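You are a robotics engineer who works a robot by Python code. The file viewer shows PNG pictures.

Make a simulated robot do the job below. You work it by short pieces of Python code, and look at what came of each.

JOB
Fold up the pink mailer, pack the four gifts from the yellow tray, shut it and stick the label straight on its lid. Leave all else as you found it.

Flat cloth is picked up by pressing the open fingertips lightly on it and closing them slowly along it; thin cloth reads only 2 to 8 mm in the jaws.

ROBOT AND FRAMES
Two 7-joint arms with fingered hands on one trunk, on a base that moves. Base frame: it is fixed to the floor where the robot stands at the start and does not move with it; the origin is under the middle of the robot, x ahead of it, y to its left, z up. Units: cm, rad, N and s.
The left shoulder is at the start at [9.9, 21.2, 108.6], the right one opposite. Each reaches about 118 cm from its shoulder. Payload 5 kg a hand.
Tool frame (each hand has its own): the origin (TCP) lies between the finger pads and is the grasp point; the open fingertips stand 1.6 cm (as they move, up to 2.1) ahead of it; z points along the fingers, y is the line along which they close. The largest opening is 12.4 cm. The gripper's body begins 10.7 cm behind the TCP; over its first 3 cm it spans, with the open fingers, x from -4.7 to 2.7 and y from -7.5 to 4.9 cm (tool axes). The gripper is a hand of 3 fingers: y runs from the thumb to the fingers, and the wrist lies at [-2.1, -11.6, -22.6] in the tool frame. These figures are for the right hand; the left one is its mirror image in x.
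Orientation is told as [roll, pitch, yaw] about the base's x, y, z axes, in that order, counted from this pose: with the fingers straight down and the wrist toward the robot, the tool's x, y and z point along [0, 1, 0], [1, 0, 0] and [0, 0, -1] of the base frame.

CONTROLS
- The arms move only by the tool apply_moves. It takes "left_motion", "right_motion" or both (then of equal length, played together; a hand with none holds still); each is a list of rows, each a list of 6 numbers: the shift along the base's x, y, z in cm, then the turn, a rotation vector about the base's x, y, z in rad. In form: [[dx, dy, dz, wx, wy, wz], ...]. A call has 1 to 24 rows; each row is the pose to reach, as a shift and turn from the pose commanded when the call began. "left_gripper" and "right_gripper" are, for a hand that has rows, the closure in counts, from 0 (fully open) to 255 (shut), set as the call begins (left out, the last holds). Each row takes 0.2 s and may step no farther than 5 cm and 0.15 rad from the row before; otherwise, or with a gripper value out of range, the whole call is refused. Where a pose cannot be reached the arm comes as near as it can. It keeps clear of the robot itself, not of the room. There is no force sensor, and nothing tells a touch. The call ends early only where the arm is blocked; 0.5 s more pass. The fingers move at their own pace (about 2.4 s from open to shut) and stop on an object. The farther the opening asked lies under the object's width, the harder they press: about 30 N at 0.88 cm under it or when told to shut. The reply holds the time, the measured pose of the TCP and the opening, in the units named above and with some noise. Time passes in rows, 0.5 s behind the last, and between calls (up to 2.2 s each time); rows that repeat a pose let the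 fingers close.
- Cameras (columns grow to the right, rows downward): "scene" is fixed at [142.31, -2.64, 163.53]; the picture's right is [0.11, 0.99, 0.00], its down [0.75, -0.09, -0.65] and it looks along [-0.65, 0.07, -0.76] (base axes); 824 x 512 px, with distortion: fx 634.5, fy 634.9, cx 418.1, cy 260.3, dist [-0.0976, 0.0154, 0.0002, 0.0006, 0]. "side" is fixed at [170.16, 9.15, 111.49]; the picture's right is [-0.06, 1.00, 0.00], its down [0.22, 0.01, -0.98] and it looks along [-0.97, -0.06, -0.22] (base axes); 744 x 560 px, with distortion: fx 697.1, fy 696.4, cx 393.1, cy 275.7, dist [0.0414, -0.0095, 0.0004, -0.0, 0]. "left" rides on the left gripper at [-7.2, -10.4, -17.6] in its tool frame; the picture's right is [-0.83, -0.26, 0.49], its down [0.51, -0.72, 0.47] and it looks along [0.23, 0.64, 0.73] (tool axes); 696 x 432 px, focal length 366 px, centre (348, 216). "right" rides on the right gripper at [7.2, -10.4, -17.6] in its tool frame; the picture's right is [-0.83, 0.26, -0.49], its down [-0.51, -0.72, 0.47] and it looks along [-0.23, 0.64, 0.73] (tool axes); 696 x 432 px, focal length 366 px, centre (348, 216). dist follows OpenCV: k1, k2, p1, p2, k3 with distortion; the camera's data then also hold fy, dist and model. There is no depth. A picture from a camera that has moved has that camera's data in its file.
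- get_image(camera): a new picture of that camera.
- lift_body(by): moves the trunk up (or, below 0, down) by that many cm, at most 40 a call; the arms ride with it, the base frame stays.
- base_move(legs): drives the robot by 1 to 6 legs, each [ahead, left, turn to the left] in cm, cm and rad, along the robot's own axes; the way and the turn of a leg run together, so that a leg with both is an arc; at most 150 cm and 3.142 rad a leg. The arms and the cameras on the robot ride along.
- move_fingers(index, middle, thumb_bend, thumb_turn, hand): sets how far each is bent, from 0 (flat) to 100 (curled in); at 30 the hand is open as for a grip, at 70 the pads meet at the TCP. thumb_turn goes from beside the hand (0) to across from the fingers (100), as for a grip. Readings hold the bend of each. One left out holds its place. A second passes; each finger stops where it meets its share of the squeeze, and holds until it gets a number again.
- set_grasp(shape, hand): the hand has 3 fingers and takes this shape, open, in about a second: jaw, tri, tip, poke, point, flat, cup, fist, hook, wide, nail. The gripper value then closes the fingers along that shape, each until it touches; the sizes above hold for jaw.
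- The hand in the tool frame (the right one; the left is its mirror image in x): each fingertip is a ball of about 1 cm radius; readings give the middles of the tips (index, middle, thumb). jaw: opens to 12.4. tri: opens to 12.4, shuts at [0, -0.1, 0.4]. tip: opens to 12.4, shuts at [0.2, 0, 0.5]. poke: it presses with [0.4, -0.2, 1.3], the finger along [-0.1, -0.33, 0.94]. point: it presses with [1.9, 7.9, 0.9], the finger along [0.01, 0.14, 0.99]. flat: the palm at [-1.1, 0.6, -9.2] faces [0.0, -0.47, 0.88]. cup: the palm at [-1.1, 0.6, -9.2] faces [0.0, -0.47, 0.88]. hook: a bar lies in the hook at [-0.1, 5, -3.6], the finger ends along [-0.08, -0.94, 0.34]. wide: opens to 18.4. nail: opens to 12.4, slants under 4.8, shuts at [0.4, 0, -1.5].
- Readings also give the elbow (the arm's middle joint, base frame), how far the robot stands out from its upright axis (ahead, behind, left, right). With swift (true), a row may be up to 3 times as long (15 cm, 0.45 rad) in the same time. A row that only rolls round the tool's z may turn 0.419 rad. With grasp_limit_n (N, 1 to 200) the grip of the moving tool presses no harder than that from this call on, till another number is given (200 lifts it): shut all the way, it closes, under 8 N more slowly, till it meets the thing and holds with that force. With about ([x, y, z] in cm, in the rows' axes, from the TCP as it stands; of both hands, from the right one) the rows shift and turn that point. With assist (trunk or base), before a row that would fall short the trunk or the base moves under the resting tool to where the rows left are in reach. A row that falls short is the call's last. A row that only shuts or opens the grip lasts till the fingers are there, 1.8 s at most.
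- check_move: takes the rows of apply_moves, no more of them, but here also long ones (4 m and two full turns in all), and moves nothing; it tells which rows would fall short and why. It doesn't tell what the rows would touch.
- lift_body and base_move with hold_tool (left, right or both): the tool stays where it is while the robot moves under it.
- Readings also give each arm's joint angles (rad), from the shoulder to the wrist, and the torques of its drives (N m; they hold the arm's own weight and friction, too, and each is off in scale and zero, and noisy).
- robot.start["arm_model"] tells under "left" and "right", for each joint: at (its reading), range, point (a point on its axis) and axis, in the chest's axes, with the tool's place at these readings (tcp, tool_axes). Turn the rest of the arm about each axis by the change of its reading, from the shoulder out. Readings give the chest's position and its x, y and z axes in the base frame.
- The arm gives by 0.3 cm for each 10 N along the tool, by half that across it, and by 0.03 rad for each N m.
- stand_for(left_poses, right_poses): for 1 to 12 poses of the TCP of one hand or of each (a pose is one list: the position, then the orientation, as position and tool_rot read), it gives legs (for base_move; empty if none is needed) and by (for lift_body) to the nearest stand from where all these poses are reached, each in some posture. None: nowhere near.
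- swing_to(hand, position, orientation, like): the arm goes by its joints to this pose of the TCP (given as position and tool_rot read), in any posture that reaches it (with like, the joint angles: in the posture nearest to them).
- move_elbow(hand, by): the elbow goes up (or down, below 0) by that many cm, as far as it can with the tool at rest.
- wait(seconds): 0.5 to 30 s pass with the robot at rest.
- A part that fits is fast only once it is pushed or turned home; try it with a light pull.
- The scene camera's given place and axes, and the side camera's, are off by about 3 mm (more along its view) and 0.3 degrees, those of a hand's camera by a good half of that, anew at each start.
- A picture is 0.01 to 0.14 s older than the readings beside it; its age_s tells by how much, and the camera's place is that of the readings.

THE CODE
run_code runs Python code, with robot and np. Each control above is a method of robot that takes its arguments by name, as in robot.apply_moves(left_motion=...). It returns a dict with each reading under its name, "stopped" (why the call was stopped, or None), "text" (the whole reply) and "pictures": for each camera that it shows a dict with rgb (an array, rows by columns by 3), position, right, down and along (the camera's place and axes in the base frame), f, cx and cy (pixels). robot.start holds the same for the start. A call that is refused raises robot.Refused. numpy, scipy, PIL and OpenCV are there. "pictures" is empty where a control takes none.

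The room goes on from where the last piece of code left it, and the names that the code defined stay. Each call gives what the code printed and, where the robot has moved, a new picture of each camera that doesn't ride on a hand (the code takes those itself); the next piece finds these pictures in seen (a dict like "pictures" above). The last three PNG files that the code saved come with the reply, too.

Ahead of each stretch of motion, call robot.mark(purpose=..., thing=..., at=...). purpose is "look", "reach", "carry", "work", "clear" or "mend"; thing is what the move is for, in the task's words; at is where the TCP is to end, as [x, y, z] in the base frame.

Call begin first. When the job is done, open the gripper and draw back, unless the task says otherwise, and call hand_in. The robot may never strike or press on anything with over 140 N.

Request:
begin()

```text
The code runs in /workdir/runs/start0.
time: 0.0
left_position: [78.3, 36.74, 111.9]
left_tool_rot: [-0.002, 0.001, 0.001]
left_gripper_width: 12.35
left_shape: jaw
left_bend: [30.0, 30.0, 30.0, 97.0]
left_fingertips: [[-0.9, 7.03, 0.4], [1.64, 7.11, 0.51], [0.03, -7.12, 0.17]]
left_joint angles: [1.89, 0.841, -0.496, 1.74, 1.018, -1.881, 0.478]
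left_joint torques: [34.51, 7.46, 15.58, -0.62, -0.17, 1.14, 0.59]
left_elbow: [42.46, 55.67, 101.81]
right_position: [68.98, -30.61, 93.61]
right_tool_rot: [0.001, 0.001, -0.001]
right_gripper_width: 12.37
right_shape: jaw
right_bend: [30.0, 30.0, 30.0, 97.0]
right_fingertips: [[0.95, 7.05, 0.32], [-1.56, 7.25, 0.49], [-0.06, -7.16, 0.17]]
right_joint angles: [0.094, 2.121, 0.499, 2.168, 1.293, -0.855, 1.14]
right_joint torques: [25.14, 13.38, 21.02, -7.76, -0.57, 0.49, 0.09]
right_elbow: [26.01, -61.1, 129.64]
trunk travel left (down, up): [-27.5, 28.8]
robot x, y, heading: [0.15, 0.27, 0.001]
stands out: [87.9, 29.7, 65.3, 70.7]
chest position: [8.22, 0.06, 109.83]
chest axes: [[0.8074, 0.0, -0.59], [0.0, 1.0, 0.0], [0.59, 0.0, 0.8074]]
at 0 s; pictures: scene, side
```

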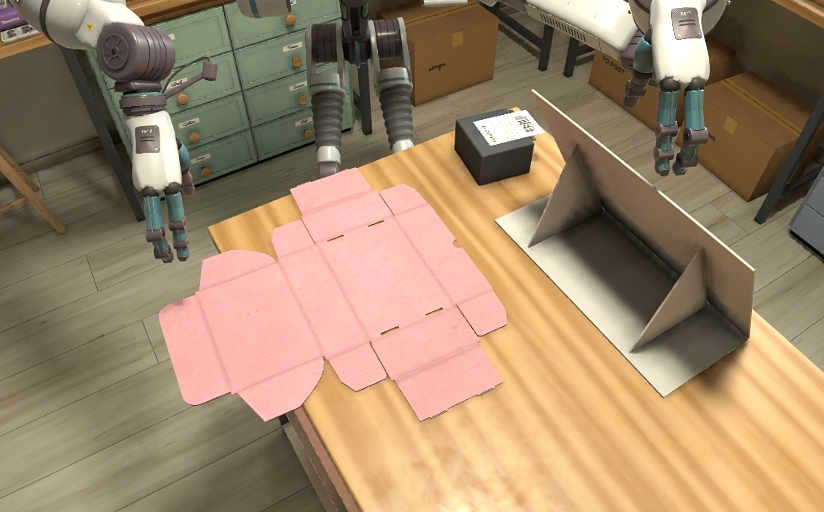

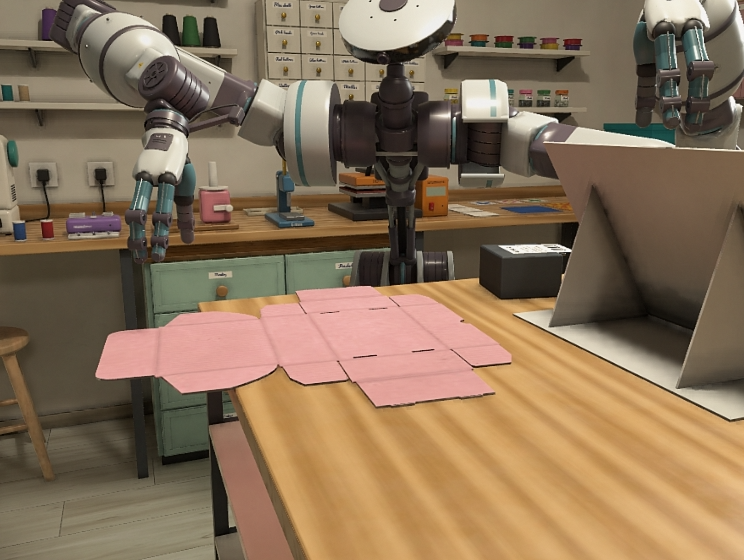

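```python
from PIL import Image
import cv2
print(robot.start.keys())
for k,v in robot.start.items():
    if k not in ('pictures','text'): print(k, v)
P={}
for c in ['scene','side','left','right']:
    r=robot.get_image(camera=c)
    P[c]=r['pictures'][c]
    print(c,{k:v for k,v in P[c].items() if k!='rgb'})
Image.fromarray(P['left']['rgb']).save('l.png')
Image.fromarray(P['right']['rgb']).save('r.png')
Image.fromarray(P['scene']['rgb']).resize((1648,1024),Image.LANCZOS).save('s.png')
```

```text
dict_keys(['stopped', 'text', 'time', 'left_position', 'left_tool_rot', 'left_gripper_width', 'left_shape', 'left_bend', 'left_fingertips', 'left_joint angles', 'left_joint torques', 'left_elbow', 'right_position', 'right_tool_rot', 'right_gripper_width', 'right_shape', 'right_bend', 'right_fingertips', 'right_joint angles', 'right_joint torques', 'right_elbow', 'trunk travel left (down, up)', 'robot x, y, heading', 'stands out', 'chest position', 'chest axes', 'pictures', 'arm_model'])
stopped None
time 0.0
left_position [78.3, 36.74, 111.9]
left_tool_rot [-0.002, 0.001, 0.001]
left_gripper_width 12.35
left_shape jaw
left_bend [30.0, 30.0, 30.0, 97.0]
left_fingertips [[-0.9, 7.03, 0.4], [1.64, 7.11, 0.51], [0.03, -7.12, 0.17]]
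left_joint angles [1.89, 0.841, -0.496, 1.74, 1.018, -1.881, 0.478]
left_joint torques [34.51, 7.46, 15.58, -0.62, -0.17, 1.14, 0.59]
left_elbow [42.46, 55.67, 101.81]
right_position [68.98, -30.61, 93.61]
right_tool_rot [0.001, 0.001, -0.001]
right_gripper_width 12.37
right_shape jaw
right_bend [30.0, 30.0, 30.0, 97.0]
right_fingertips [[0.95, 7.05, 0.32], [-1.56, 7.25, 0.49], [-0.06, -7.16, 0.17]]
right_joint angles [0.094, 2.121, 0.499, 2.168, 1.293, -0.855, 1.14]
right_joint torques [25.14, 13.38, 21.02, -7.76, -0.57, 0.49, 0.09]
right_elbow [26.01, -61.1, 129.64]
trunk travel left (down, up) [-27.5, 28.8]
robot x, y, heading [0.15, 0.27, 0.001]
stands out [87.9, 29.7, 65.3, 70.7]
chest position [8.22, 0.06, 109.83]
chest axes [[0.8074, 0.0, -0.59], [0.0, 1.0, 0.0], [0.59, 0.0, 0.8074]]
arm_model {'left': {'at': [1.89002, 0.84177, -0.4955, 1.74009, 1.01753, -1.88094, 0.47874], 'range': [[-1.15192, 2.96706], [-0.40143, 2.56563], [-2.56563, 2.56563], [0.03491, 2.51327], [-2.86234, 2.86234], [-2.00713, 2.00713], [-3.00197, 3.00197]], 'point': [[2.0, 12.79, 0.0], [2.0, 21.17, 0.0], [11.08, 31.88, 3.0], [32.48, 55.71, 13.4], [34.09, 51.97, 27.4], [32.68, 38.82, 54.36], [37.95, 38.82, 52.76]], 'axis': [[0.0, -1.0, 0.0], [-0.3138, 0.0, 0.9495], [-0.6326, -0.7458, -0.2091], [0.7721, -0.5861, -0.2455], [0.0469, 0.4379, -0.8978], [-0.1335, -0.888, -0.4401], [-0.957, 0.0001, 0.29]], 'slides': [False, False, False, False, False, False, False], 'tcp': [55.34, 36.68, 42.98], 'tool_axes': [[-0.0002, 1.0, -0.001], [0.8076, 0.0007, 0.5898], [0.5898, -0.0007, -0.8076]]}, 'right': {'at': [0.09425, 2.12092, 0.49829, 2.16752, 1.29364, -0.85469, 1.1397], 'range': [[-1.15192, 2.96706], [-0.40143, 2.56563], [-2.56563, 2.56563], [0.03491, 2.51327], [-2.86234, 2.86234], [-2.00713, 2.00713], [-3.00197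, 3.00197]], 'point': [[2.0, -12.8, 0.0], [2.0, -21.17, 0.0], [1.29, -33.41, 7.47], [2.65, -61.06, 26.65], [14.35, -53.4, 30.76], [35.95, -32.8, 34.1], [41.22, -32.8, 32.51]], 'axis': [[0.0, -1.0, 0.0], [-0.9956, 0.0, -0.0941], [-0.0492, -0.8525, 0.5204], [-0.5463, 0.4592, 0.7005], [0.7193, 0.6857, 0.1115], [0.2634, -0.4176, 0.8696], [0.9571, 0.0004, -0.2897]], 'slides': [False, False, False, False, False, False, False], 'tcp': [58.61, -30.66, 22.73], 'tool_axes': [[-0.0005, 1.0, -0.0003], [0.8074, 0.0006, 0.5901], [0.5901, 0.0001, -0.8074]]}}
scene {'position': array([142.31,  -2.64, 163.53]), 'right': array([0.1143, 0.9934, 0.    ]), 'down': array([ 0.7539, -0.0868, -0.6512]), 'along': array([-0.6469,  0.0745, -0.7589]), 'f': 634.5, 'cx': 418.1, 'cy': 260.3, 'fy': 634.9, 'dist': array([-0.0976,  0.0154,  0.0002,  0.0006,  0.    ]), 'model': 'radial', 'age_s': 0.043}
side {'position': array([170.16,   9.15, 111.49]), 'right': array([-0.0607,  0.9982,  0.    ]), 'down': array([ 0.2161,  0.0132, -0.9763]), 'along': array([-0.9745, -0.0593, -0.2165]), 'f': 697.1, 'cx': 393.1, 'cy': 275.7, 'fy': 696.4, 'dist': array([ 0.0414, -0.0095,  0.0004, -0.    ,  0.    ]), 'model': 'radial', 'age_s': 0.083}
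left {'position': array([ 67.96,  29.44, 129.55]), 'right': array([-0.2612, -0.8303, -0.4923]), 'down': array([-0.7217,  0.5067, -0.4716]), 'along': array([ 0.641 ,  0.232 , -0.7316]), 'f': 366.0, 'cx': 348.0, 'cy': 216.0, 'age_s': 0.015}
right {'position': array([ 58.55, -23.37, 111.23]), 'right': array([ 0.2617, -0.83  ,  0.4925]), 'down': array([-0.7213, -0.5073, -0.4717]), 'along': array([ 0.6412, -0.2317, -0.7315]), 'f': 366.0, 'cx': 348.0, 'cy': 216.0, 'age_s': 0.019}
at 0 s; pictures: l.png, r.png, s.png
```

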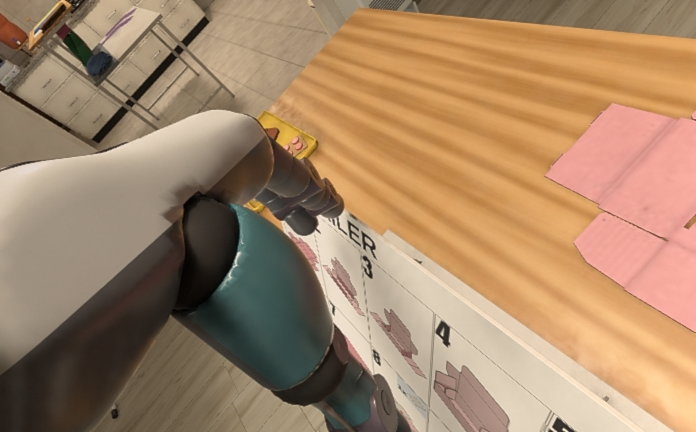

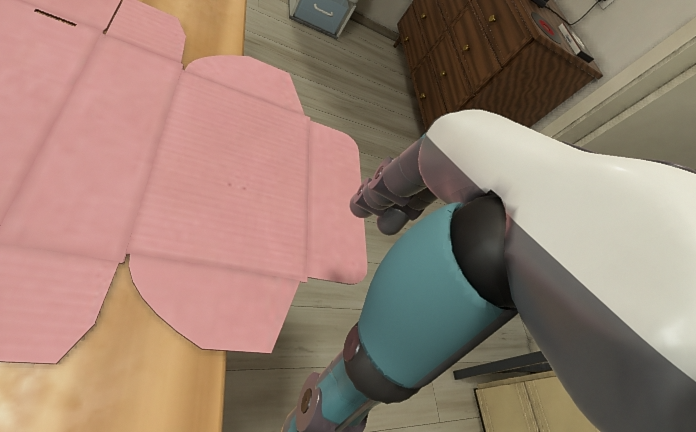

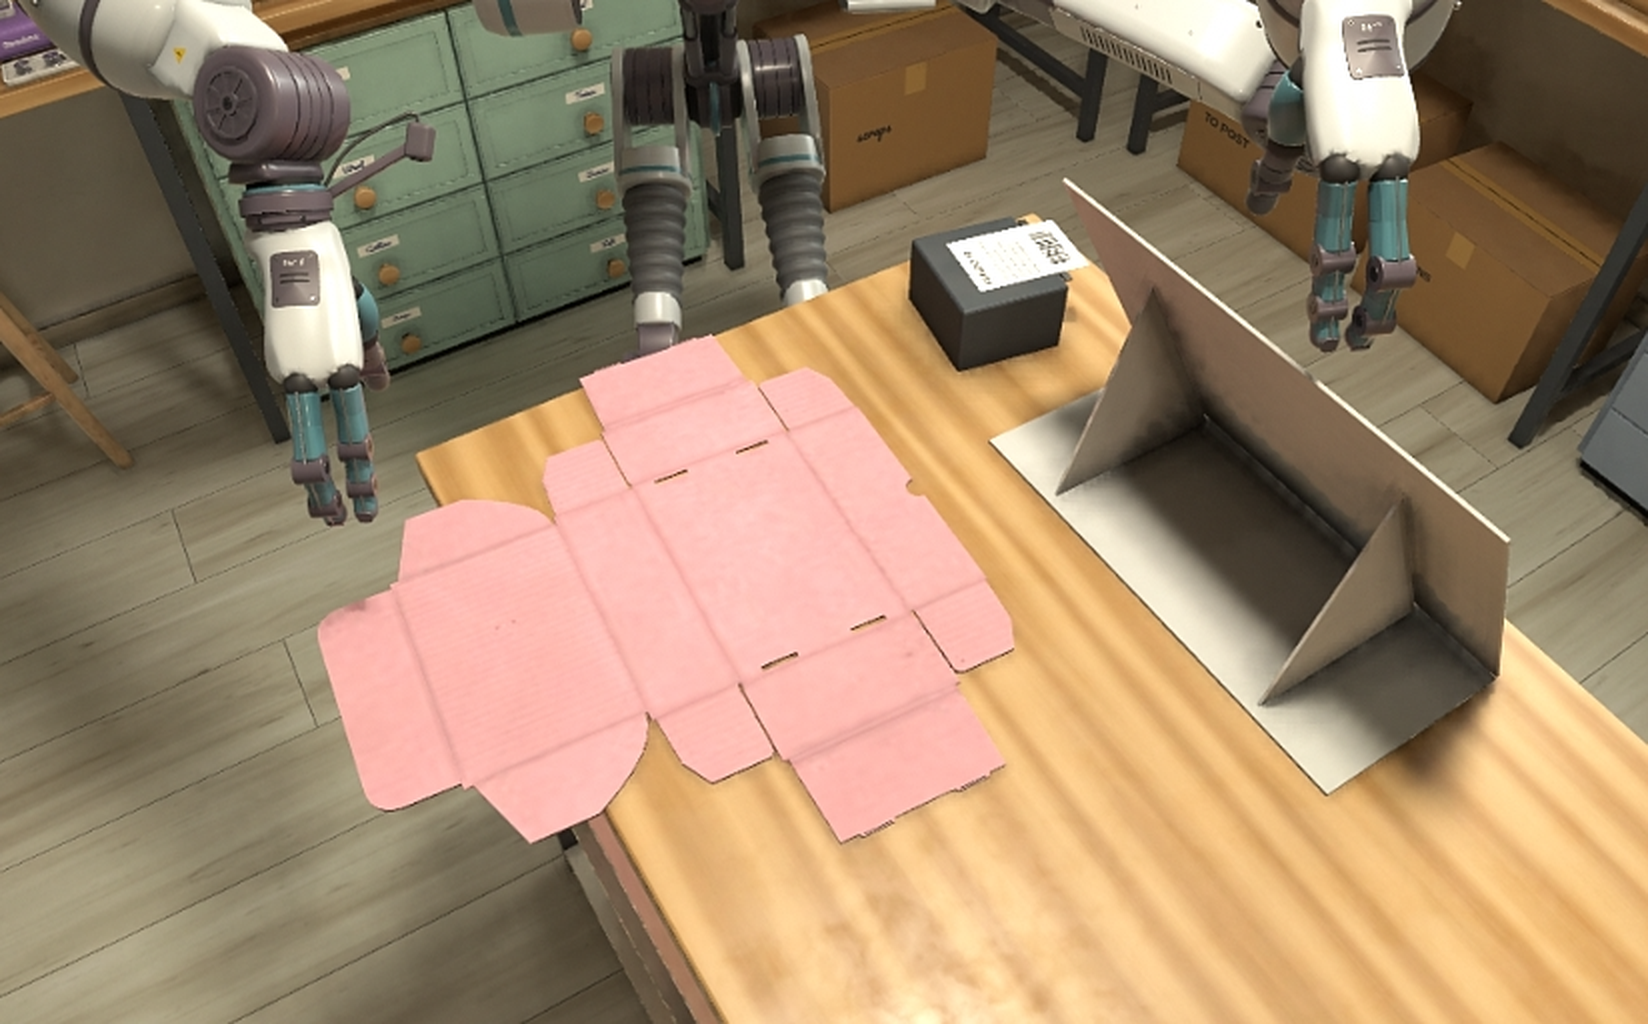

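```python
def K(c):
    return np.array([[c['f'],0,c['cx']],[0,c.get('fy',c['f']),c['cy']],[0,0,1.]])
def Rm(c):
    R=np.array([c['right'],c['down'],c['along']],float)
    U,_,Vt=np.linalg.svd(R); return U@Vt
def ray(c,u,v):
    d=np.array(c.get('dist',np.zeros(5)),float)
    p=cv2.undistortPointsIter(np.array([[[u,v]]],float),K(c),d,None,None,(cv2.TERM_CRITERIA_COUNT|cv2.TERM_CRITERIA_EPS,50,1e-9))[0,0]
    r=Rm(c).T@np.array([p[0],p[1],1.]); return np.array(c['position'],float),r/np.linalg.norm(r)
def onz(c,u,v,z):
    o,r=ray(c,u,v); return o+r*(z-o[2])/r[2]
def proj(c,X):
    X=np.atleast_2d(np.array(X,float)); Y=(X-np.array(c['position']))@Rm(c).T
    d=np.array(c.get('dist',np.zeros(5)),float)
    p,_=cv2.projectPoints(Y.reshape(-1,1,3),np.zeros(3),np.zeros(3),K(c),d); return p.reshape(-1,2)
def tri(obs):
    A=np.zeros((3,3));b=np.zeros(3);L=[]
    for c,u,v in obs:
        o,r=ray(c,u,v);M=np.eye(3)-np.outer(r,r);A+=M;b+=M@o;L.append((o,M))
    X=np.linalg.solve(A,b); return X,[round(float(np.linalg.norm(M@(X-o))),2) for o,M in L]
from PIL import ImageDraw
def crop(c,box,s,name,grid=20,pts=None):
    im=Image.fromarray(c['rgb']).crop(box); im=im.resize((int(im.width*s),int(im.height*s)),Image.BICUBIC)
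    d=ImageDraw.Draw(im)
    if grid:
        for x in range((box[0]//grid+1)*grid,box[2],grid):
            X=(x+.5-box[0])*s; d.line([X,0,X,8],fill=(255,0,0)); d.text((X+2,8),str(x),fill=(255,0,0))
        for y in range((box[1]//grid+1)*grid,box[3],grid):
            Y=(y+.5-box[1])*s; d.line([0,Y,8,Y],fill=(255,0,0)); d.text((10,Y-4),str(y),fill=(255,0,0))
    if pts is not None:
        for p in pts:
            X=(p[0]+.5-box[0])*s;Y=(p[1]+.5-box[1])*s; d.ellipse([X-3,Y-3,X+3,Y+3],outline=(0,0,255))
    im.save(name)
P0=dict(P)
crop(P['scene'],(140,150,530,440),4,'a.png')
crop(P['side'],(80,230,590,430),3,'b.png')
crop(P['left'],(230,90,696,432),3,'c.png')
print(tri([(P['scene'],208,227),(P['side'],198,302)]))
print(tri([(P['scene'],420,420),(P['side'],376,406)]))
print(tri([(P['scene'],502,383),(P['side'],495,393)]))
print(tri([(P['scene'],494.5,220),(P['side'],513,314)]))
print(tri([(P['scene'],531.5,90),(P['side'],543,143)]))
```

```text
(array([ 60.65775285, -30.47796927,  82.21738475]), [0.69, 0.69])
(array([102.1264047 ,   2.72860269,  82.30057211]), [0.5, 0.5])
(array([97.70481477, 15.3567574 , 82.2576982 ]), [0.58, 0.58])
(array([64.95384953, 20.70726567, 82.14887532]), [0.66, 0.66])
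(array([ 63.12388129,  24.39790442, 108.10491245]), [0.6, 0.6])
at 0 s; pictures: a.png, b.png, c.png
```

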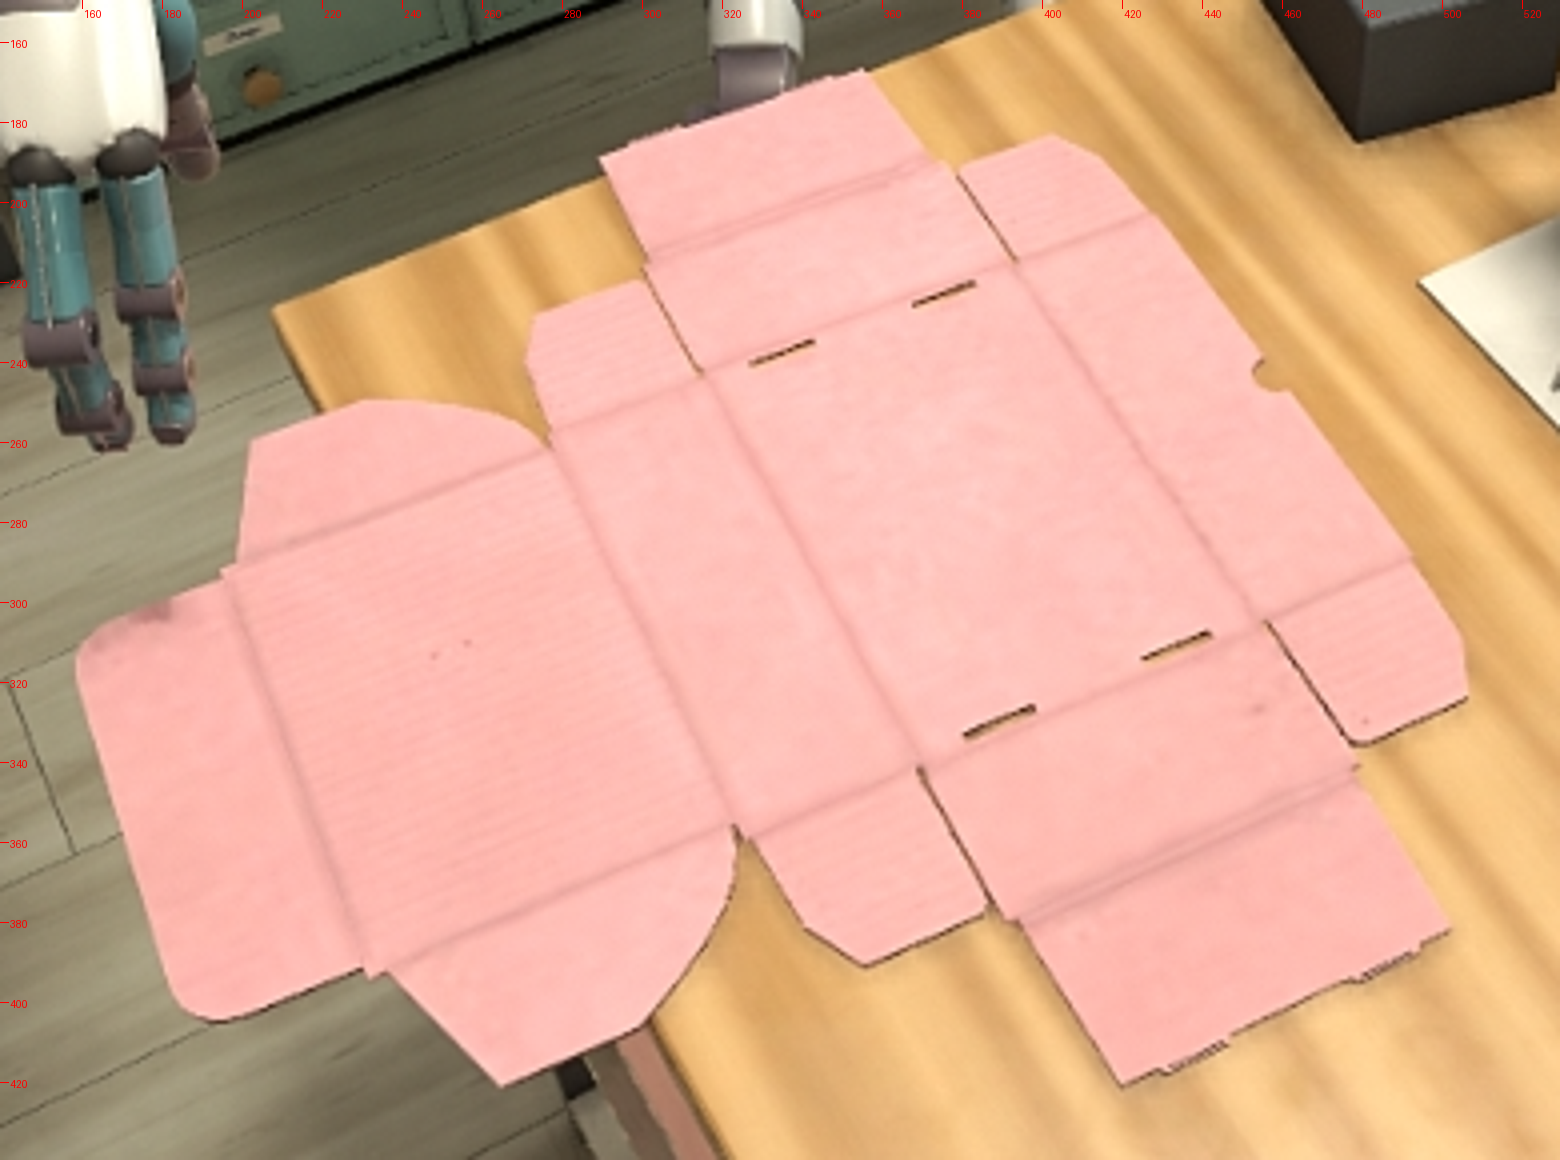

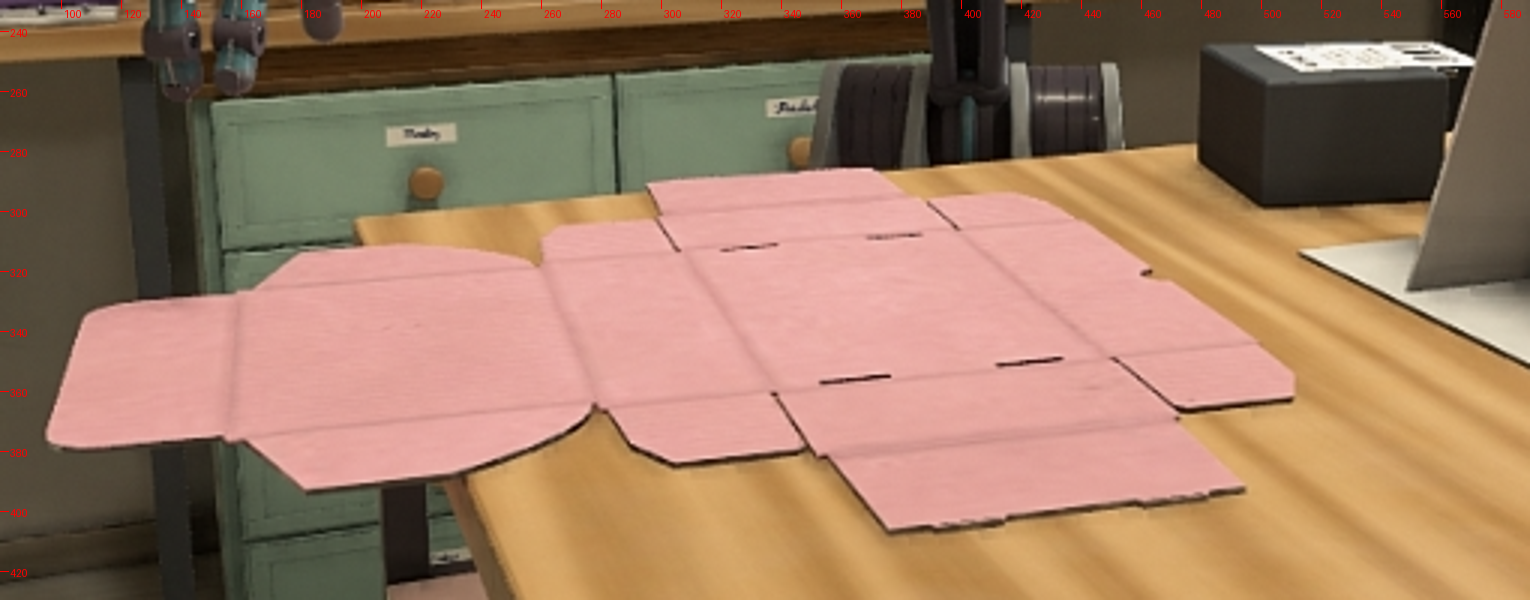

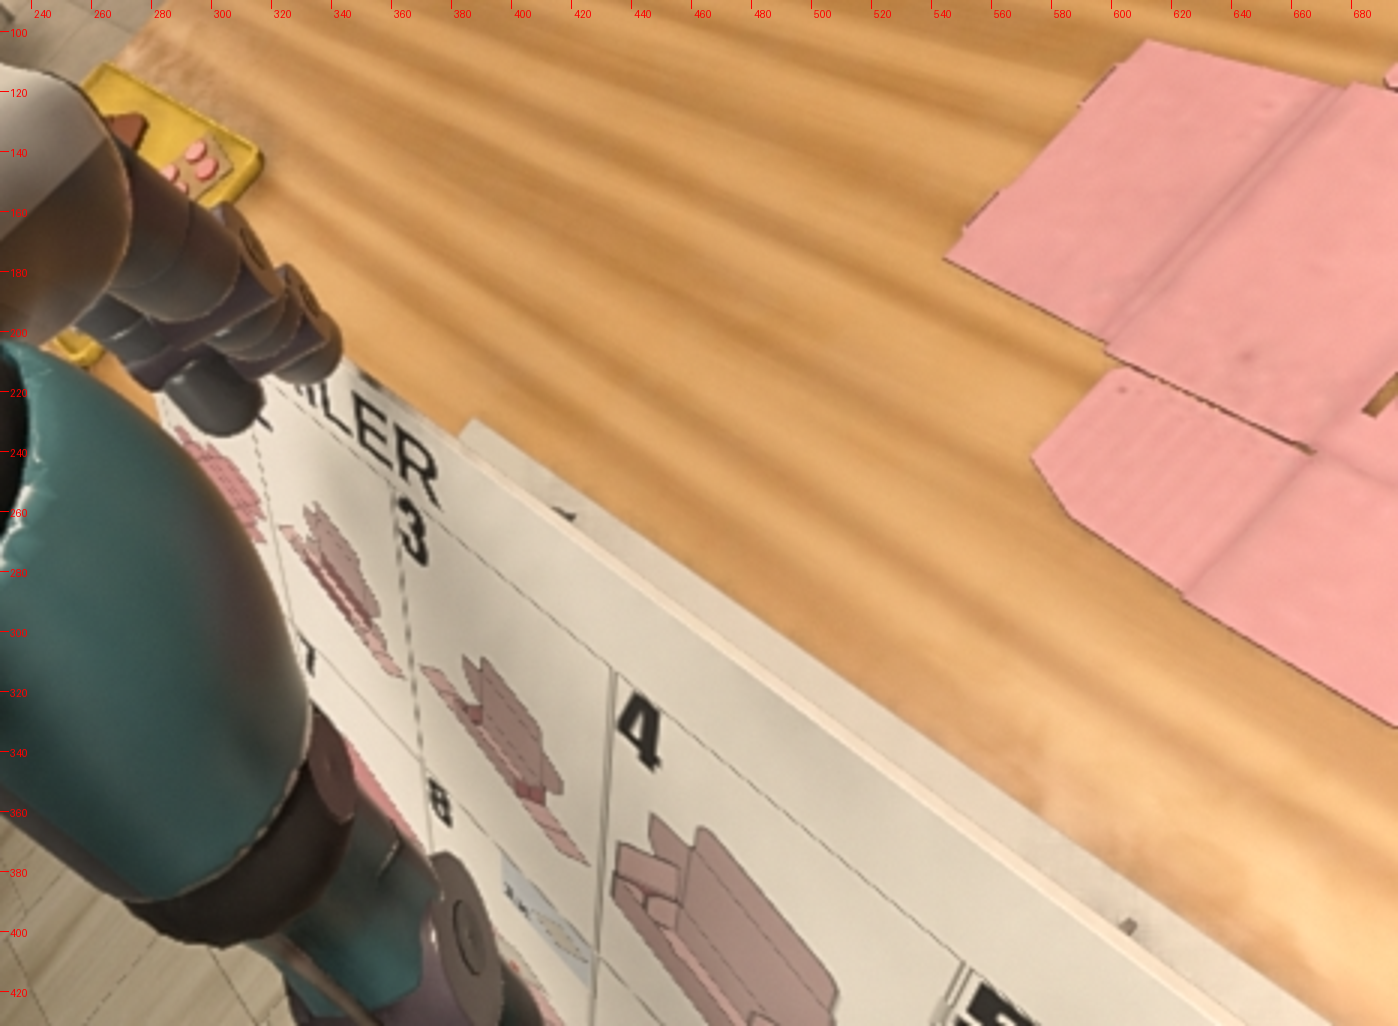

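```python
def ortho(c,x0,x1,y0,y1,z,s,name=None,step=10,T=None):
    # picture up = +x, left = +y
    W=int((y1-y0)*s);H=int((x1-x0)*s)
    yy,xx=np.meshgrid(y1-(np.arange(W)+.5)/s,x1-(np.arange(H)+.5)/s)
    X=np.stack([xx,yy,np.full_like(xx,z)],-1).reshape(-1,3)
    if T is not None: X=T(X)
    Y=(X-np.array(c['position']))@Rm(c).T
    a=Y[:,0]/Y[:,2];b=Y[:,1]/Y[:,2];d=np.array(c.get('dist',np.zeros(5)));r2=a*a+b*b
    k=1+d[0]*r2+d[1]*r2*r2
    u=(a*k+2*d[2]*a*b+d[3]*(r2+2*a*a))*c['f']+c['cx'];v=(b*k+d[2]*(r2+2*b*b)+2*d[3]*a*b)*c.get('fy',c['f'])+c['cy']
    bad=(Y[:,2]<1)|(r2>2.5);u[bad]=-10;v[bad]=-10
    im=cv2.remap(c['rgb'],u.reshape(H,W).astype('f4'),v.reshape(H,W).astype('f4'),cv2.INTER_CUBIC)
    im=Image.fromarray(im)
    if step:
        dr=ImageDraw.Draw(im,'RGBA')
        for x in np.arange(np.ceil(x0/step)*step,x1,step):
            dr.line([0,(x1-x)*s,W,(x1-x)*s],fill=(0,0,255,60)); dr.text((2,(x1-x)*s),'%g'%x,fill=(0,0,255))
        for y in np.arange(np.ceil(y0/step)*step,y1,step):
            dr.line([(y1-y)*s,0,(y1-y)*s,H],fill=(0,0,255,60)); dr.text(((y1-y)*s+2,2),'%g'%y,fill=(0,0,255))
    if name: im.save(name)
    return im
ortho(P['scene'],30,140,-50,70,82.1,10,'a.png')
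ortho(P['left'],60,260,-30,130,82.1,6,'b.png')
ortho(P['right'],55,125,-50,10,82.1,16,'c.png')
```

```text
at 0 s; pictures: a.png, b.png, c.png
```

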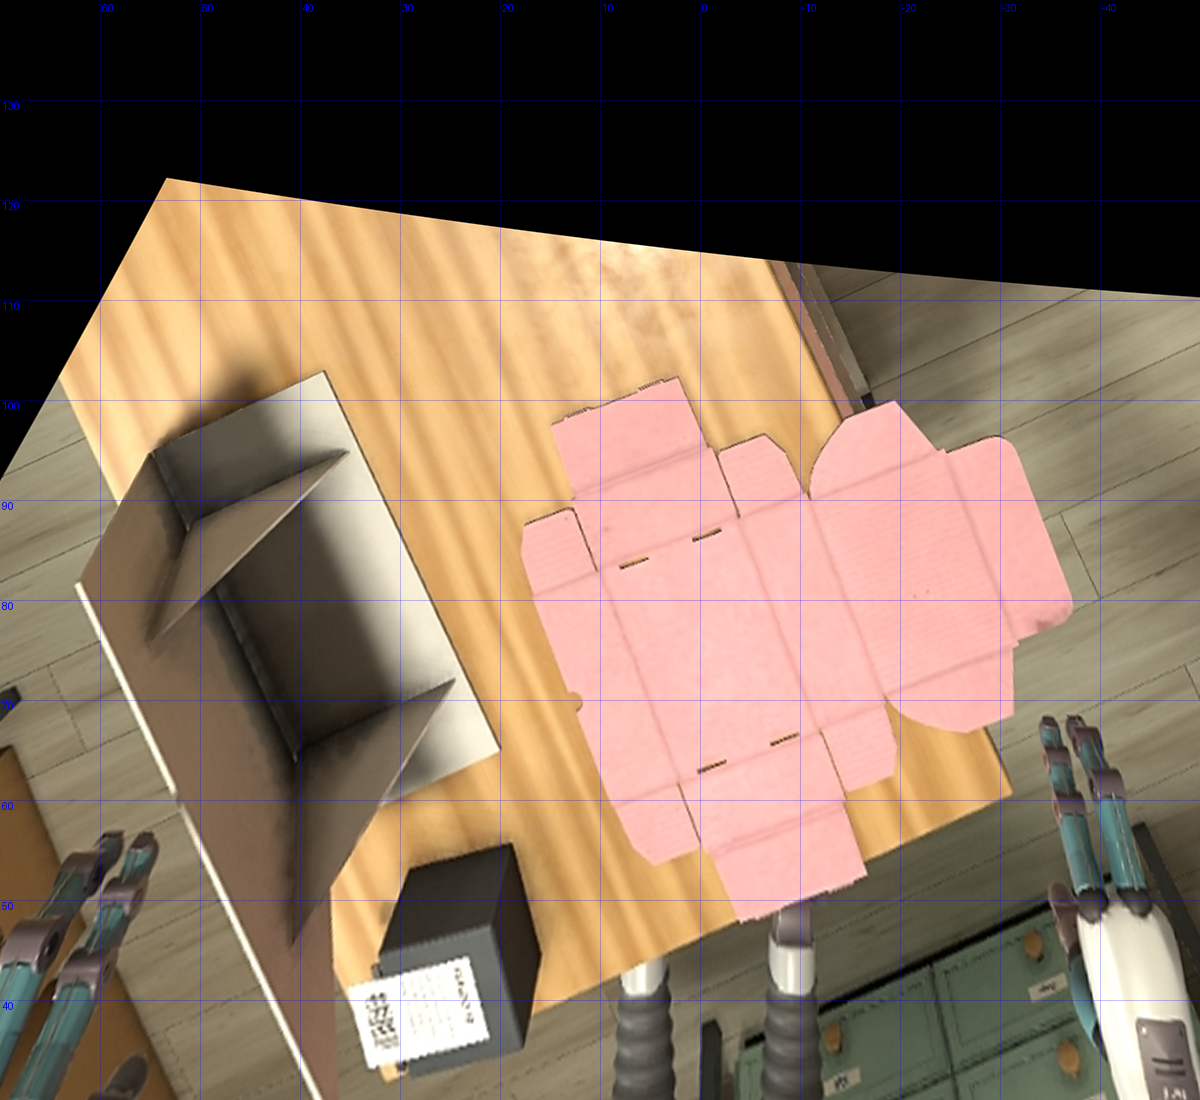

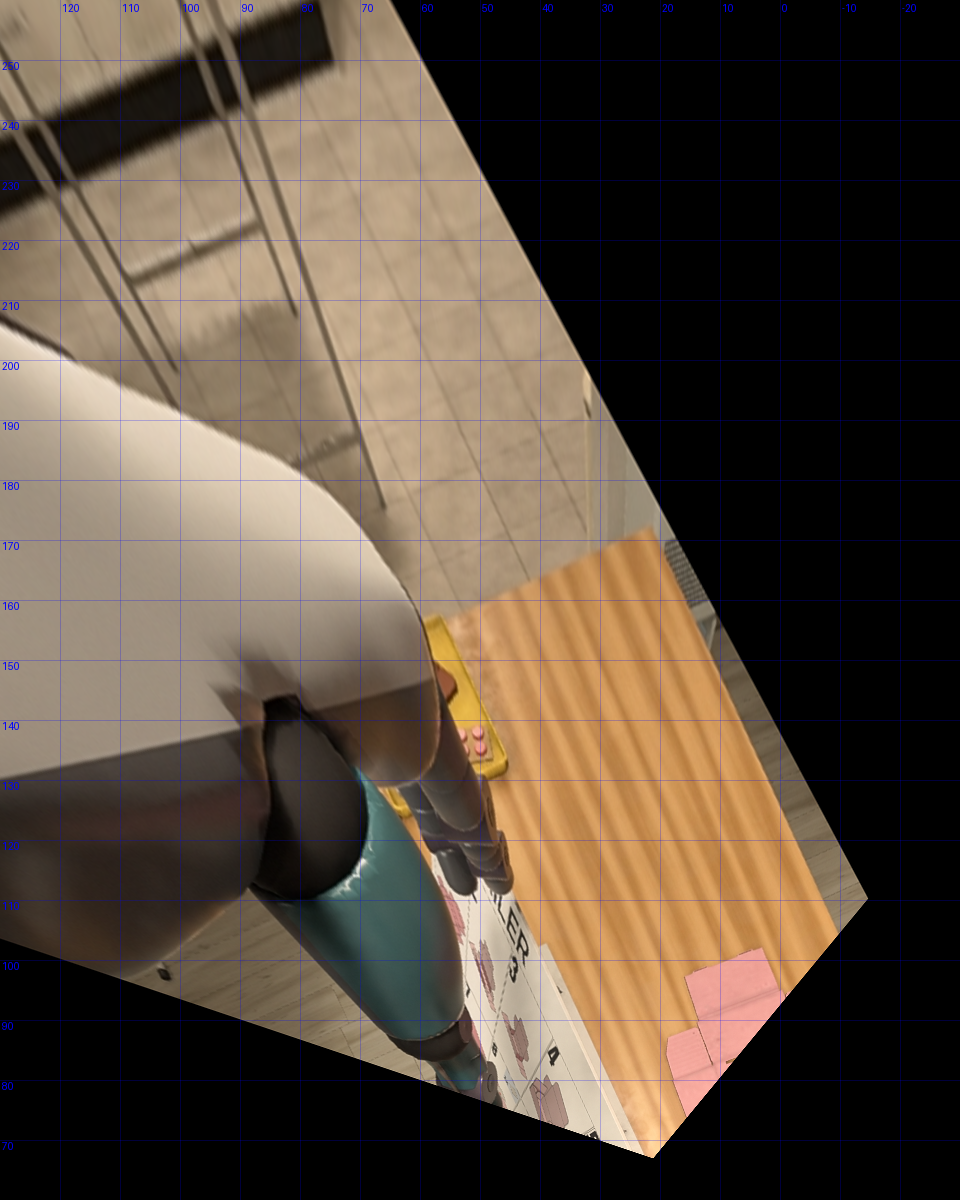

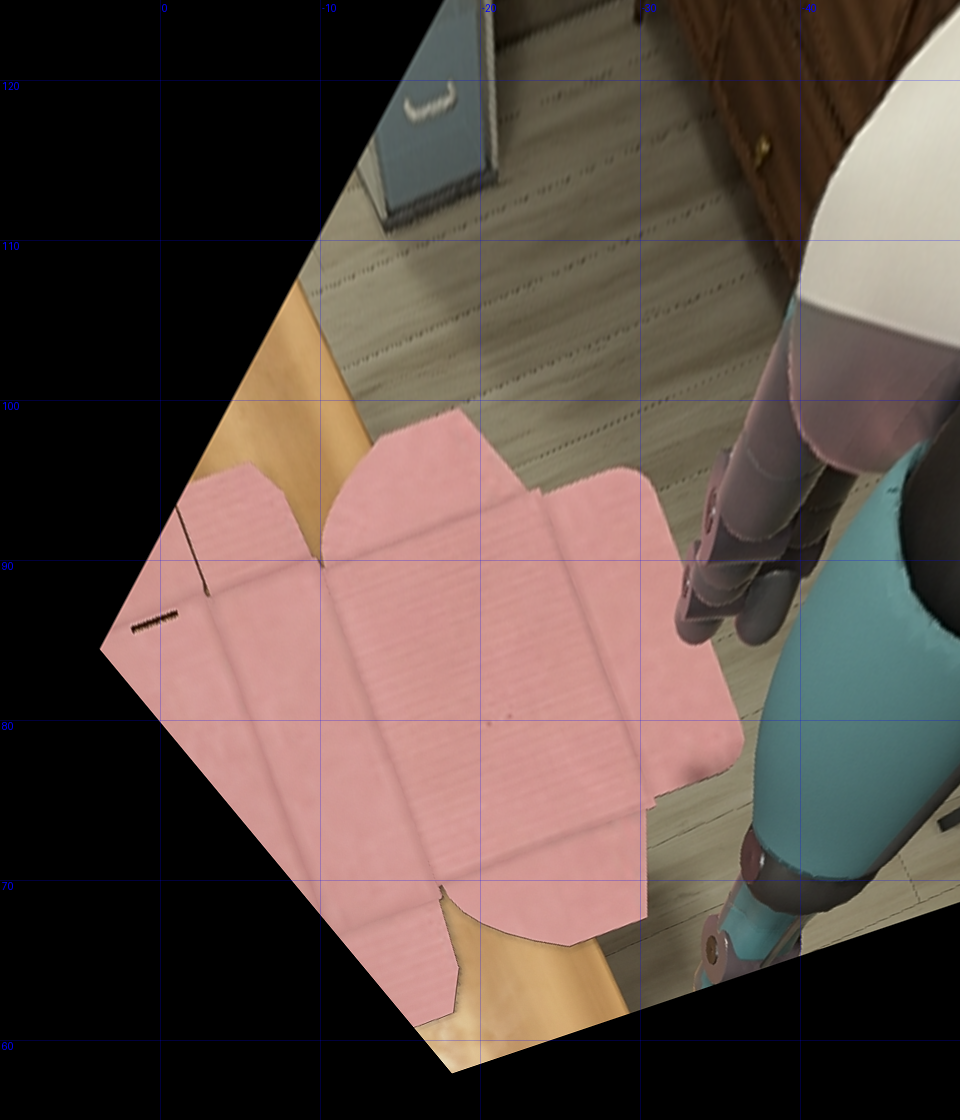

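```python
import time
crop(P['scene'],(70,10,240,280),4.5,'a.png')
crop(P['side'],(90,40,260,280),4.5,'b.png')
crop(P['scene'],(590,0,760,190),5,'c.png')
```

```text
at 0 s; pictures: a.png, b.png, c.png
```

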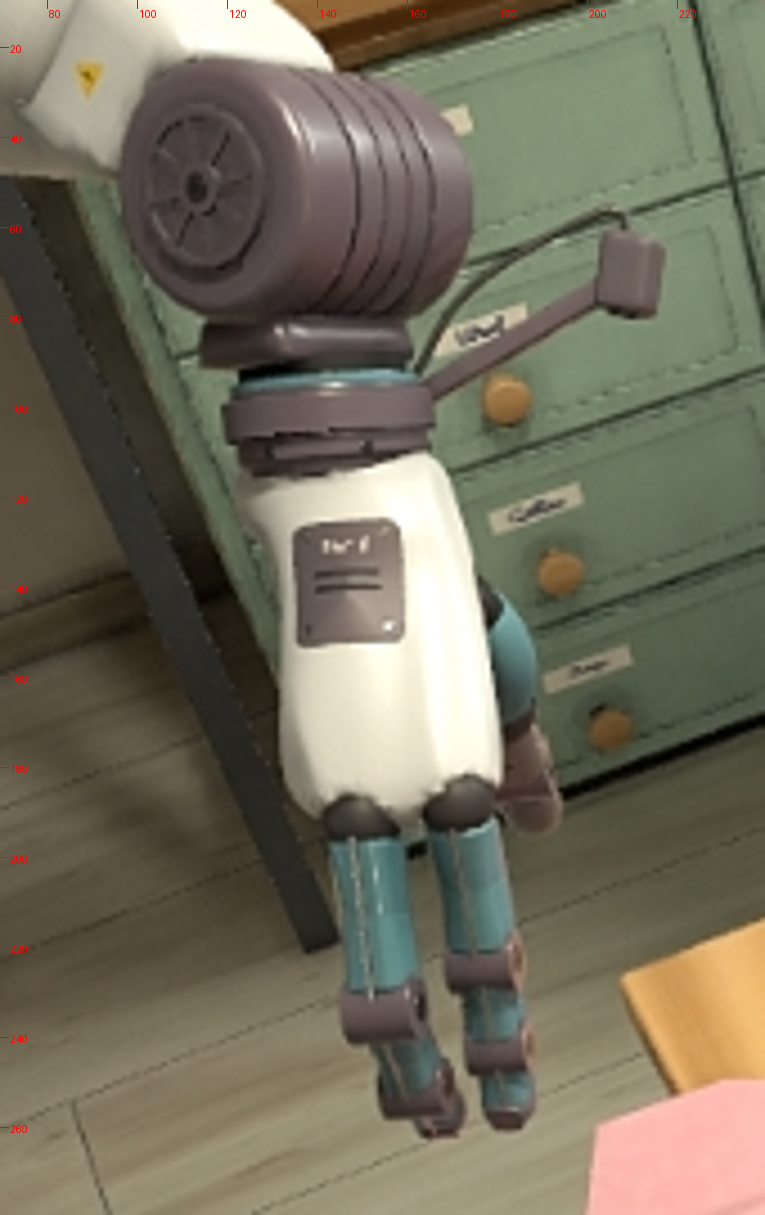

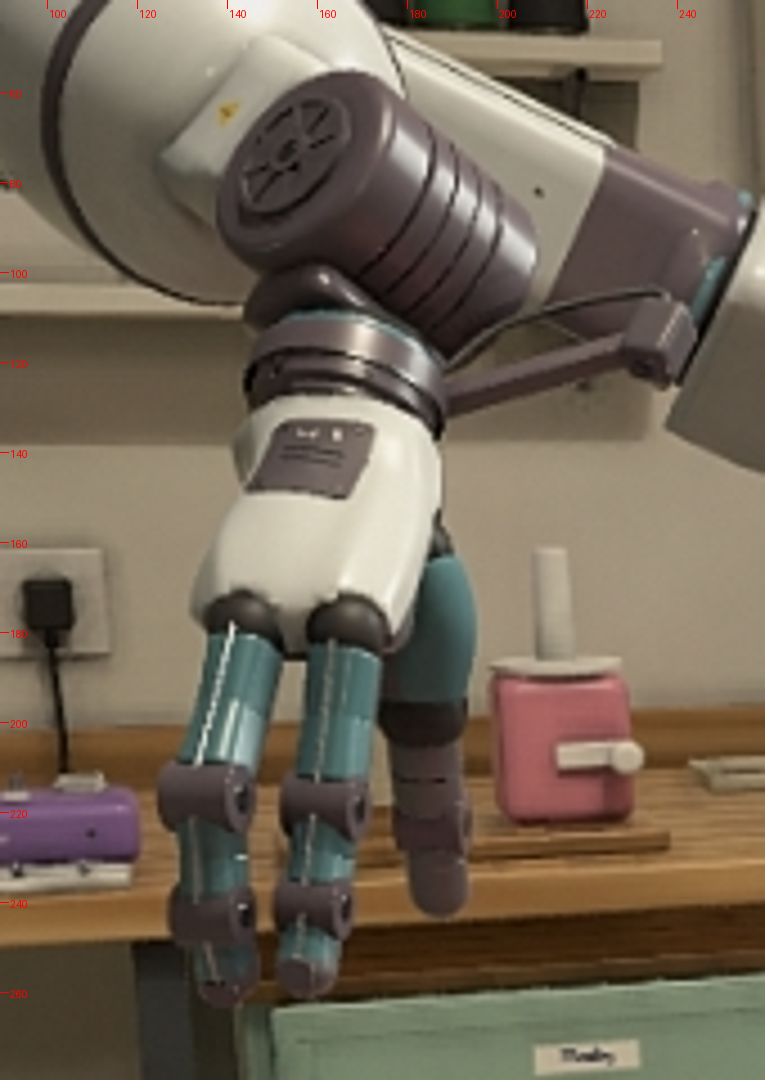

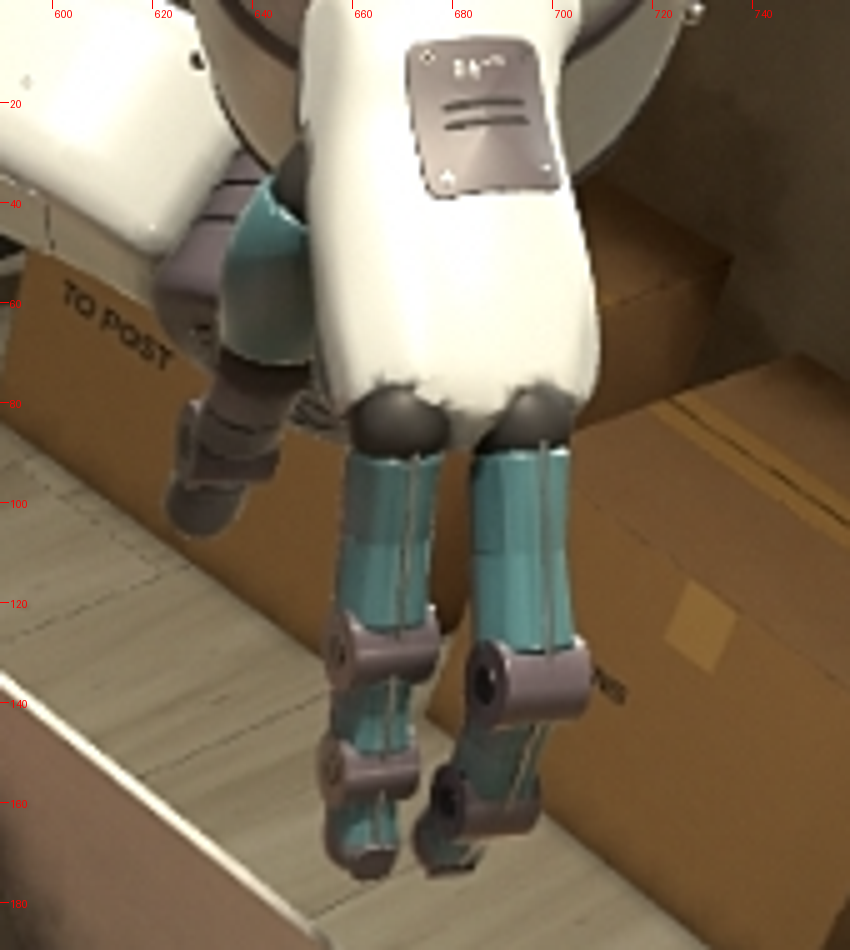

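```python
from scipy.spatial.transform import Rotation as Ro, Slerp
from scipy.optimize import least_squares, minimize
np.set_printoptions(precision=2,suppress=True,linewidth=160)
R0=np.array([[0,1,0],[1,0,0],[0,0,-1.]])
def rpy2R(e): return Ro.from_euler('xyz',e).as_matrix()@R0
def R2rpy(R): return Ro.from_matrix(R@R0.T).as_euler('xyz')
S=robot.start
def meas(h,r=None):
    r=r or S
    return np.array(r[h+'_position'],float),rpy2R(r[h+'_tool_rot'])
def tips(h,r=None):
    r=r or S
    p,R=meas(h,r); return p+np.array(r[h+'_fingertips'])@R.T
p,R=meas('right')
sc,sd=P0['scene'],P0['side']
for n,a,b in [('iMCP',(172,188),(166,179)),('iPIP',(176.5,224.5),(161.5,219)),('iDIP',(180,243),(159,241)),('itip',(182,254),(157.5,254)),
   ('mMCP',(149.5,192),(143,178)),('mPIP',(154,234),(135,216)),('mDIP',(161,252),(136.5,242)),('mtip',(167,256),(140,256.5)),('ttip',(187.5,188),(187,236.5)),('cam',(209,70),(236,114)),('wrist',(134,52),(173,88))]:
    X,e=tri([(sc,*a),(sd,*b)]); print(n,(X-p)@R,e)
print(proj(sc,tips('right')),proj(sd,tips('right')))
print(proj(sc,tips('left')),proj(sd,tips('left')))
crop(sd,(620,0,744,170),5,'a.png',pts=proj(sd,tips('left')))
crop(sc,(430,80,570,200),8,'b.png',grid=10)
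crop(sd,(470,230,590,320),8,'c.png',grid=10)
```

```text
iMCP [ 1.48  4.65 -9.88] [0.54, 0.54]
iPIP [ 0.99  6.48 -4.48] [0.69, 0.69]
iDIP [ 0.78  7.41 -1.52] [0.68, 0.68]
itip [0.69 8.05 0.2 ] [0.69, 0.69]
mMCP [ -1.54   5.26 -10.05] [0.56, 0.56]
mPIP [-1.74  8.7  -5.18] [0.68, 0.68]
mDIP [-1.75  8.97 -1.63] [0.71, 0.71]
mtip [-1.81  7.83  0.62] [0.6, 0.6]
ttip [-0.3  -6.44  0.13] [0.68, 0.68]
cam [  7.39 -10.48 -18.86] [0.72, 0.72]
wrist [ -2.41 -10.46 -22.84] [0.73, 0.73]
[[189.26 247.81]
 [172.84 251.  ]
 [193.57 183.8 ]] [[157.   253.75]
 [138.81 255.01]
 [185.66 236.22]]
[[667.87 162.54]
 [686.41 162.37]
 [637.11  95.59]] [[668.63 120.08]
 [691.58 120.96]
 [641.74 118.4 ]]
at 0 s; pictures: a.png, b.png, c.png
```

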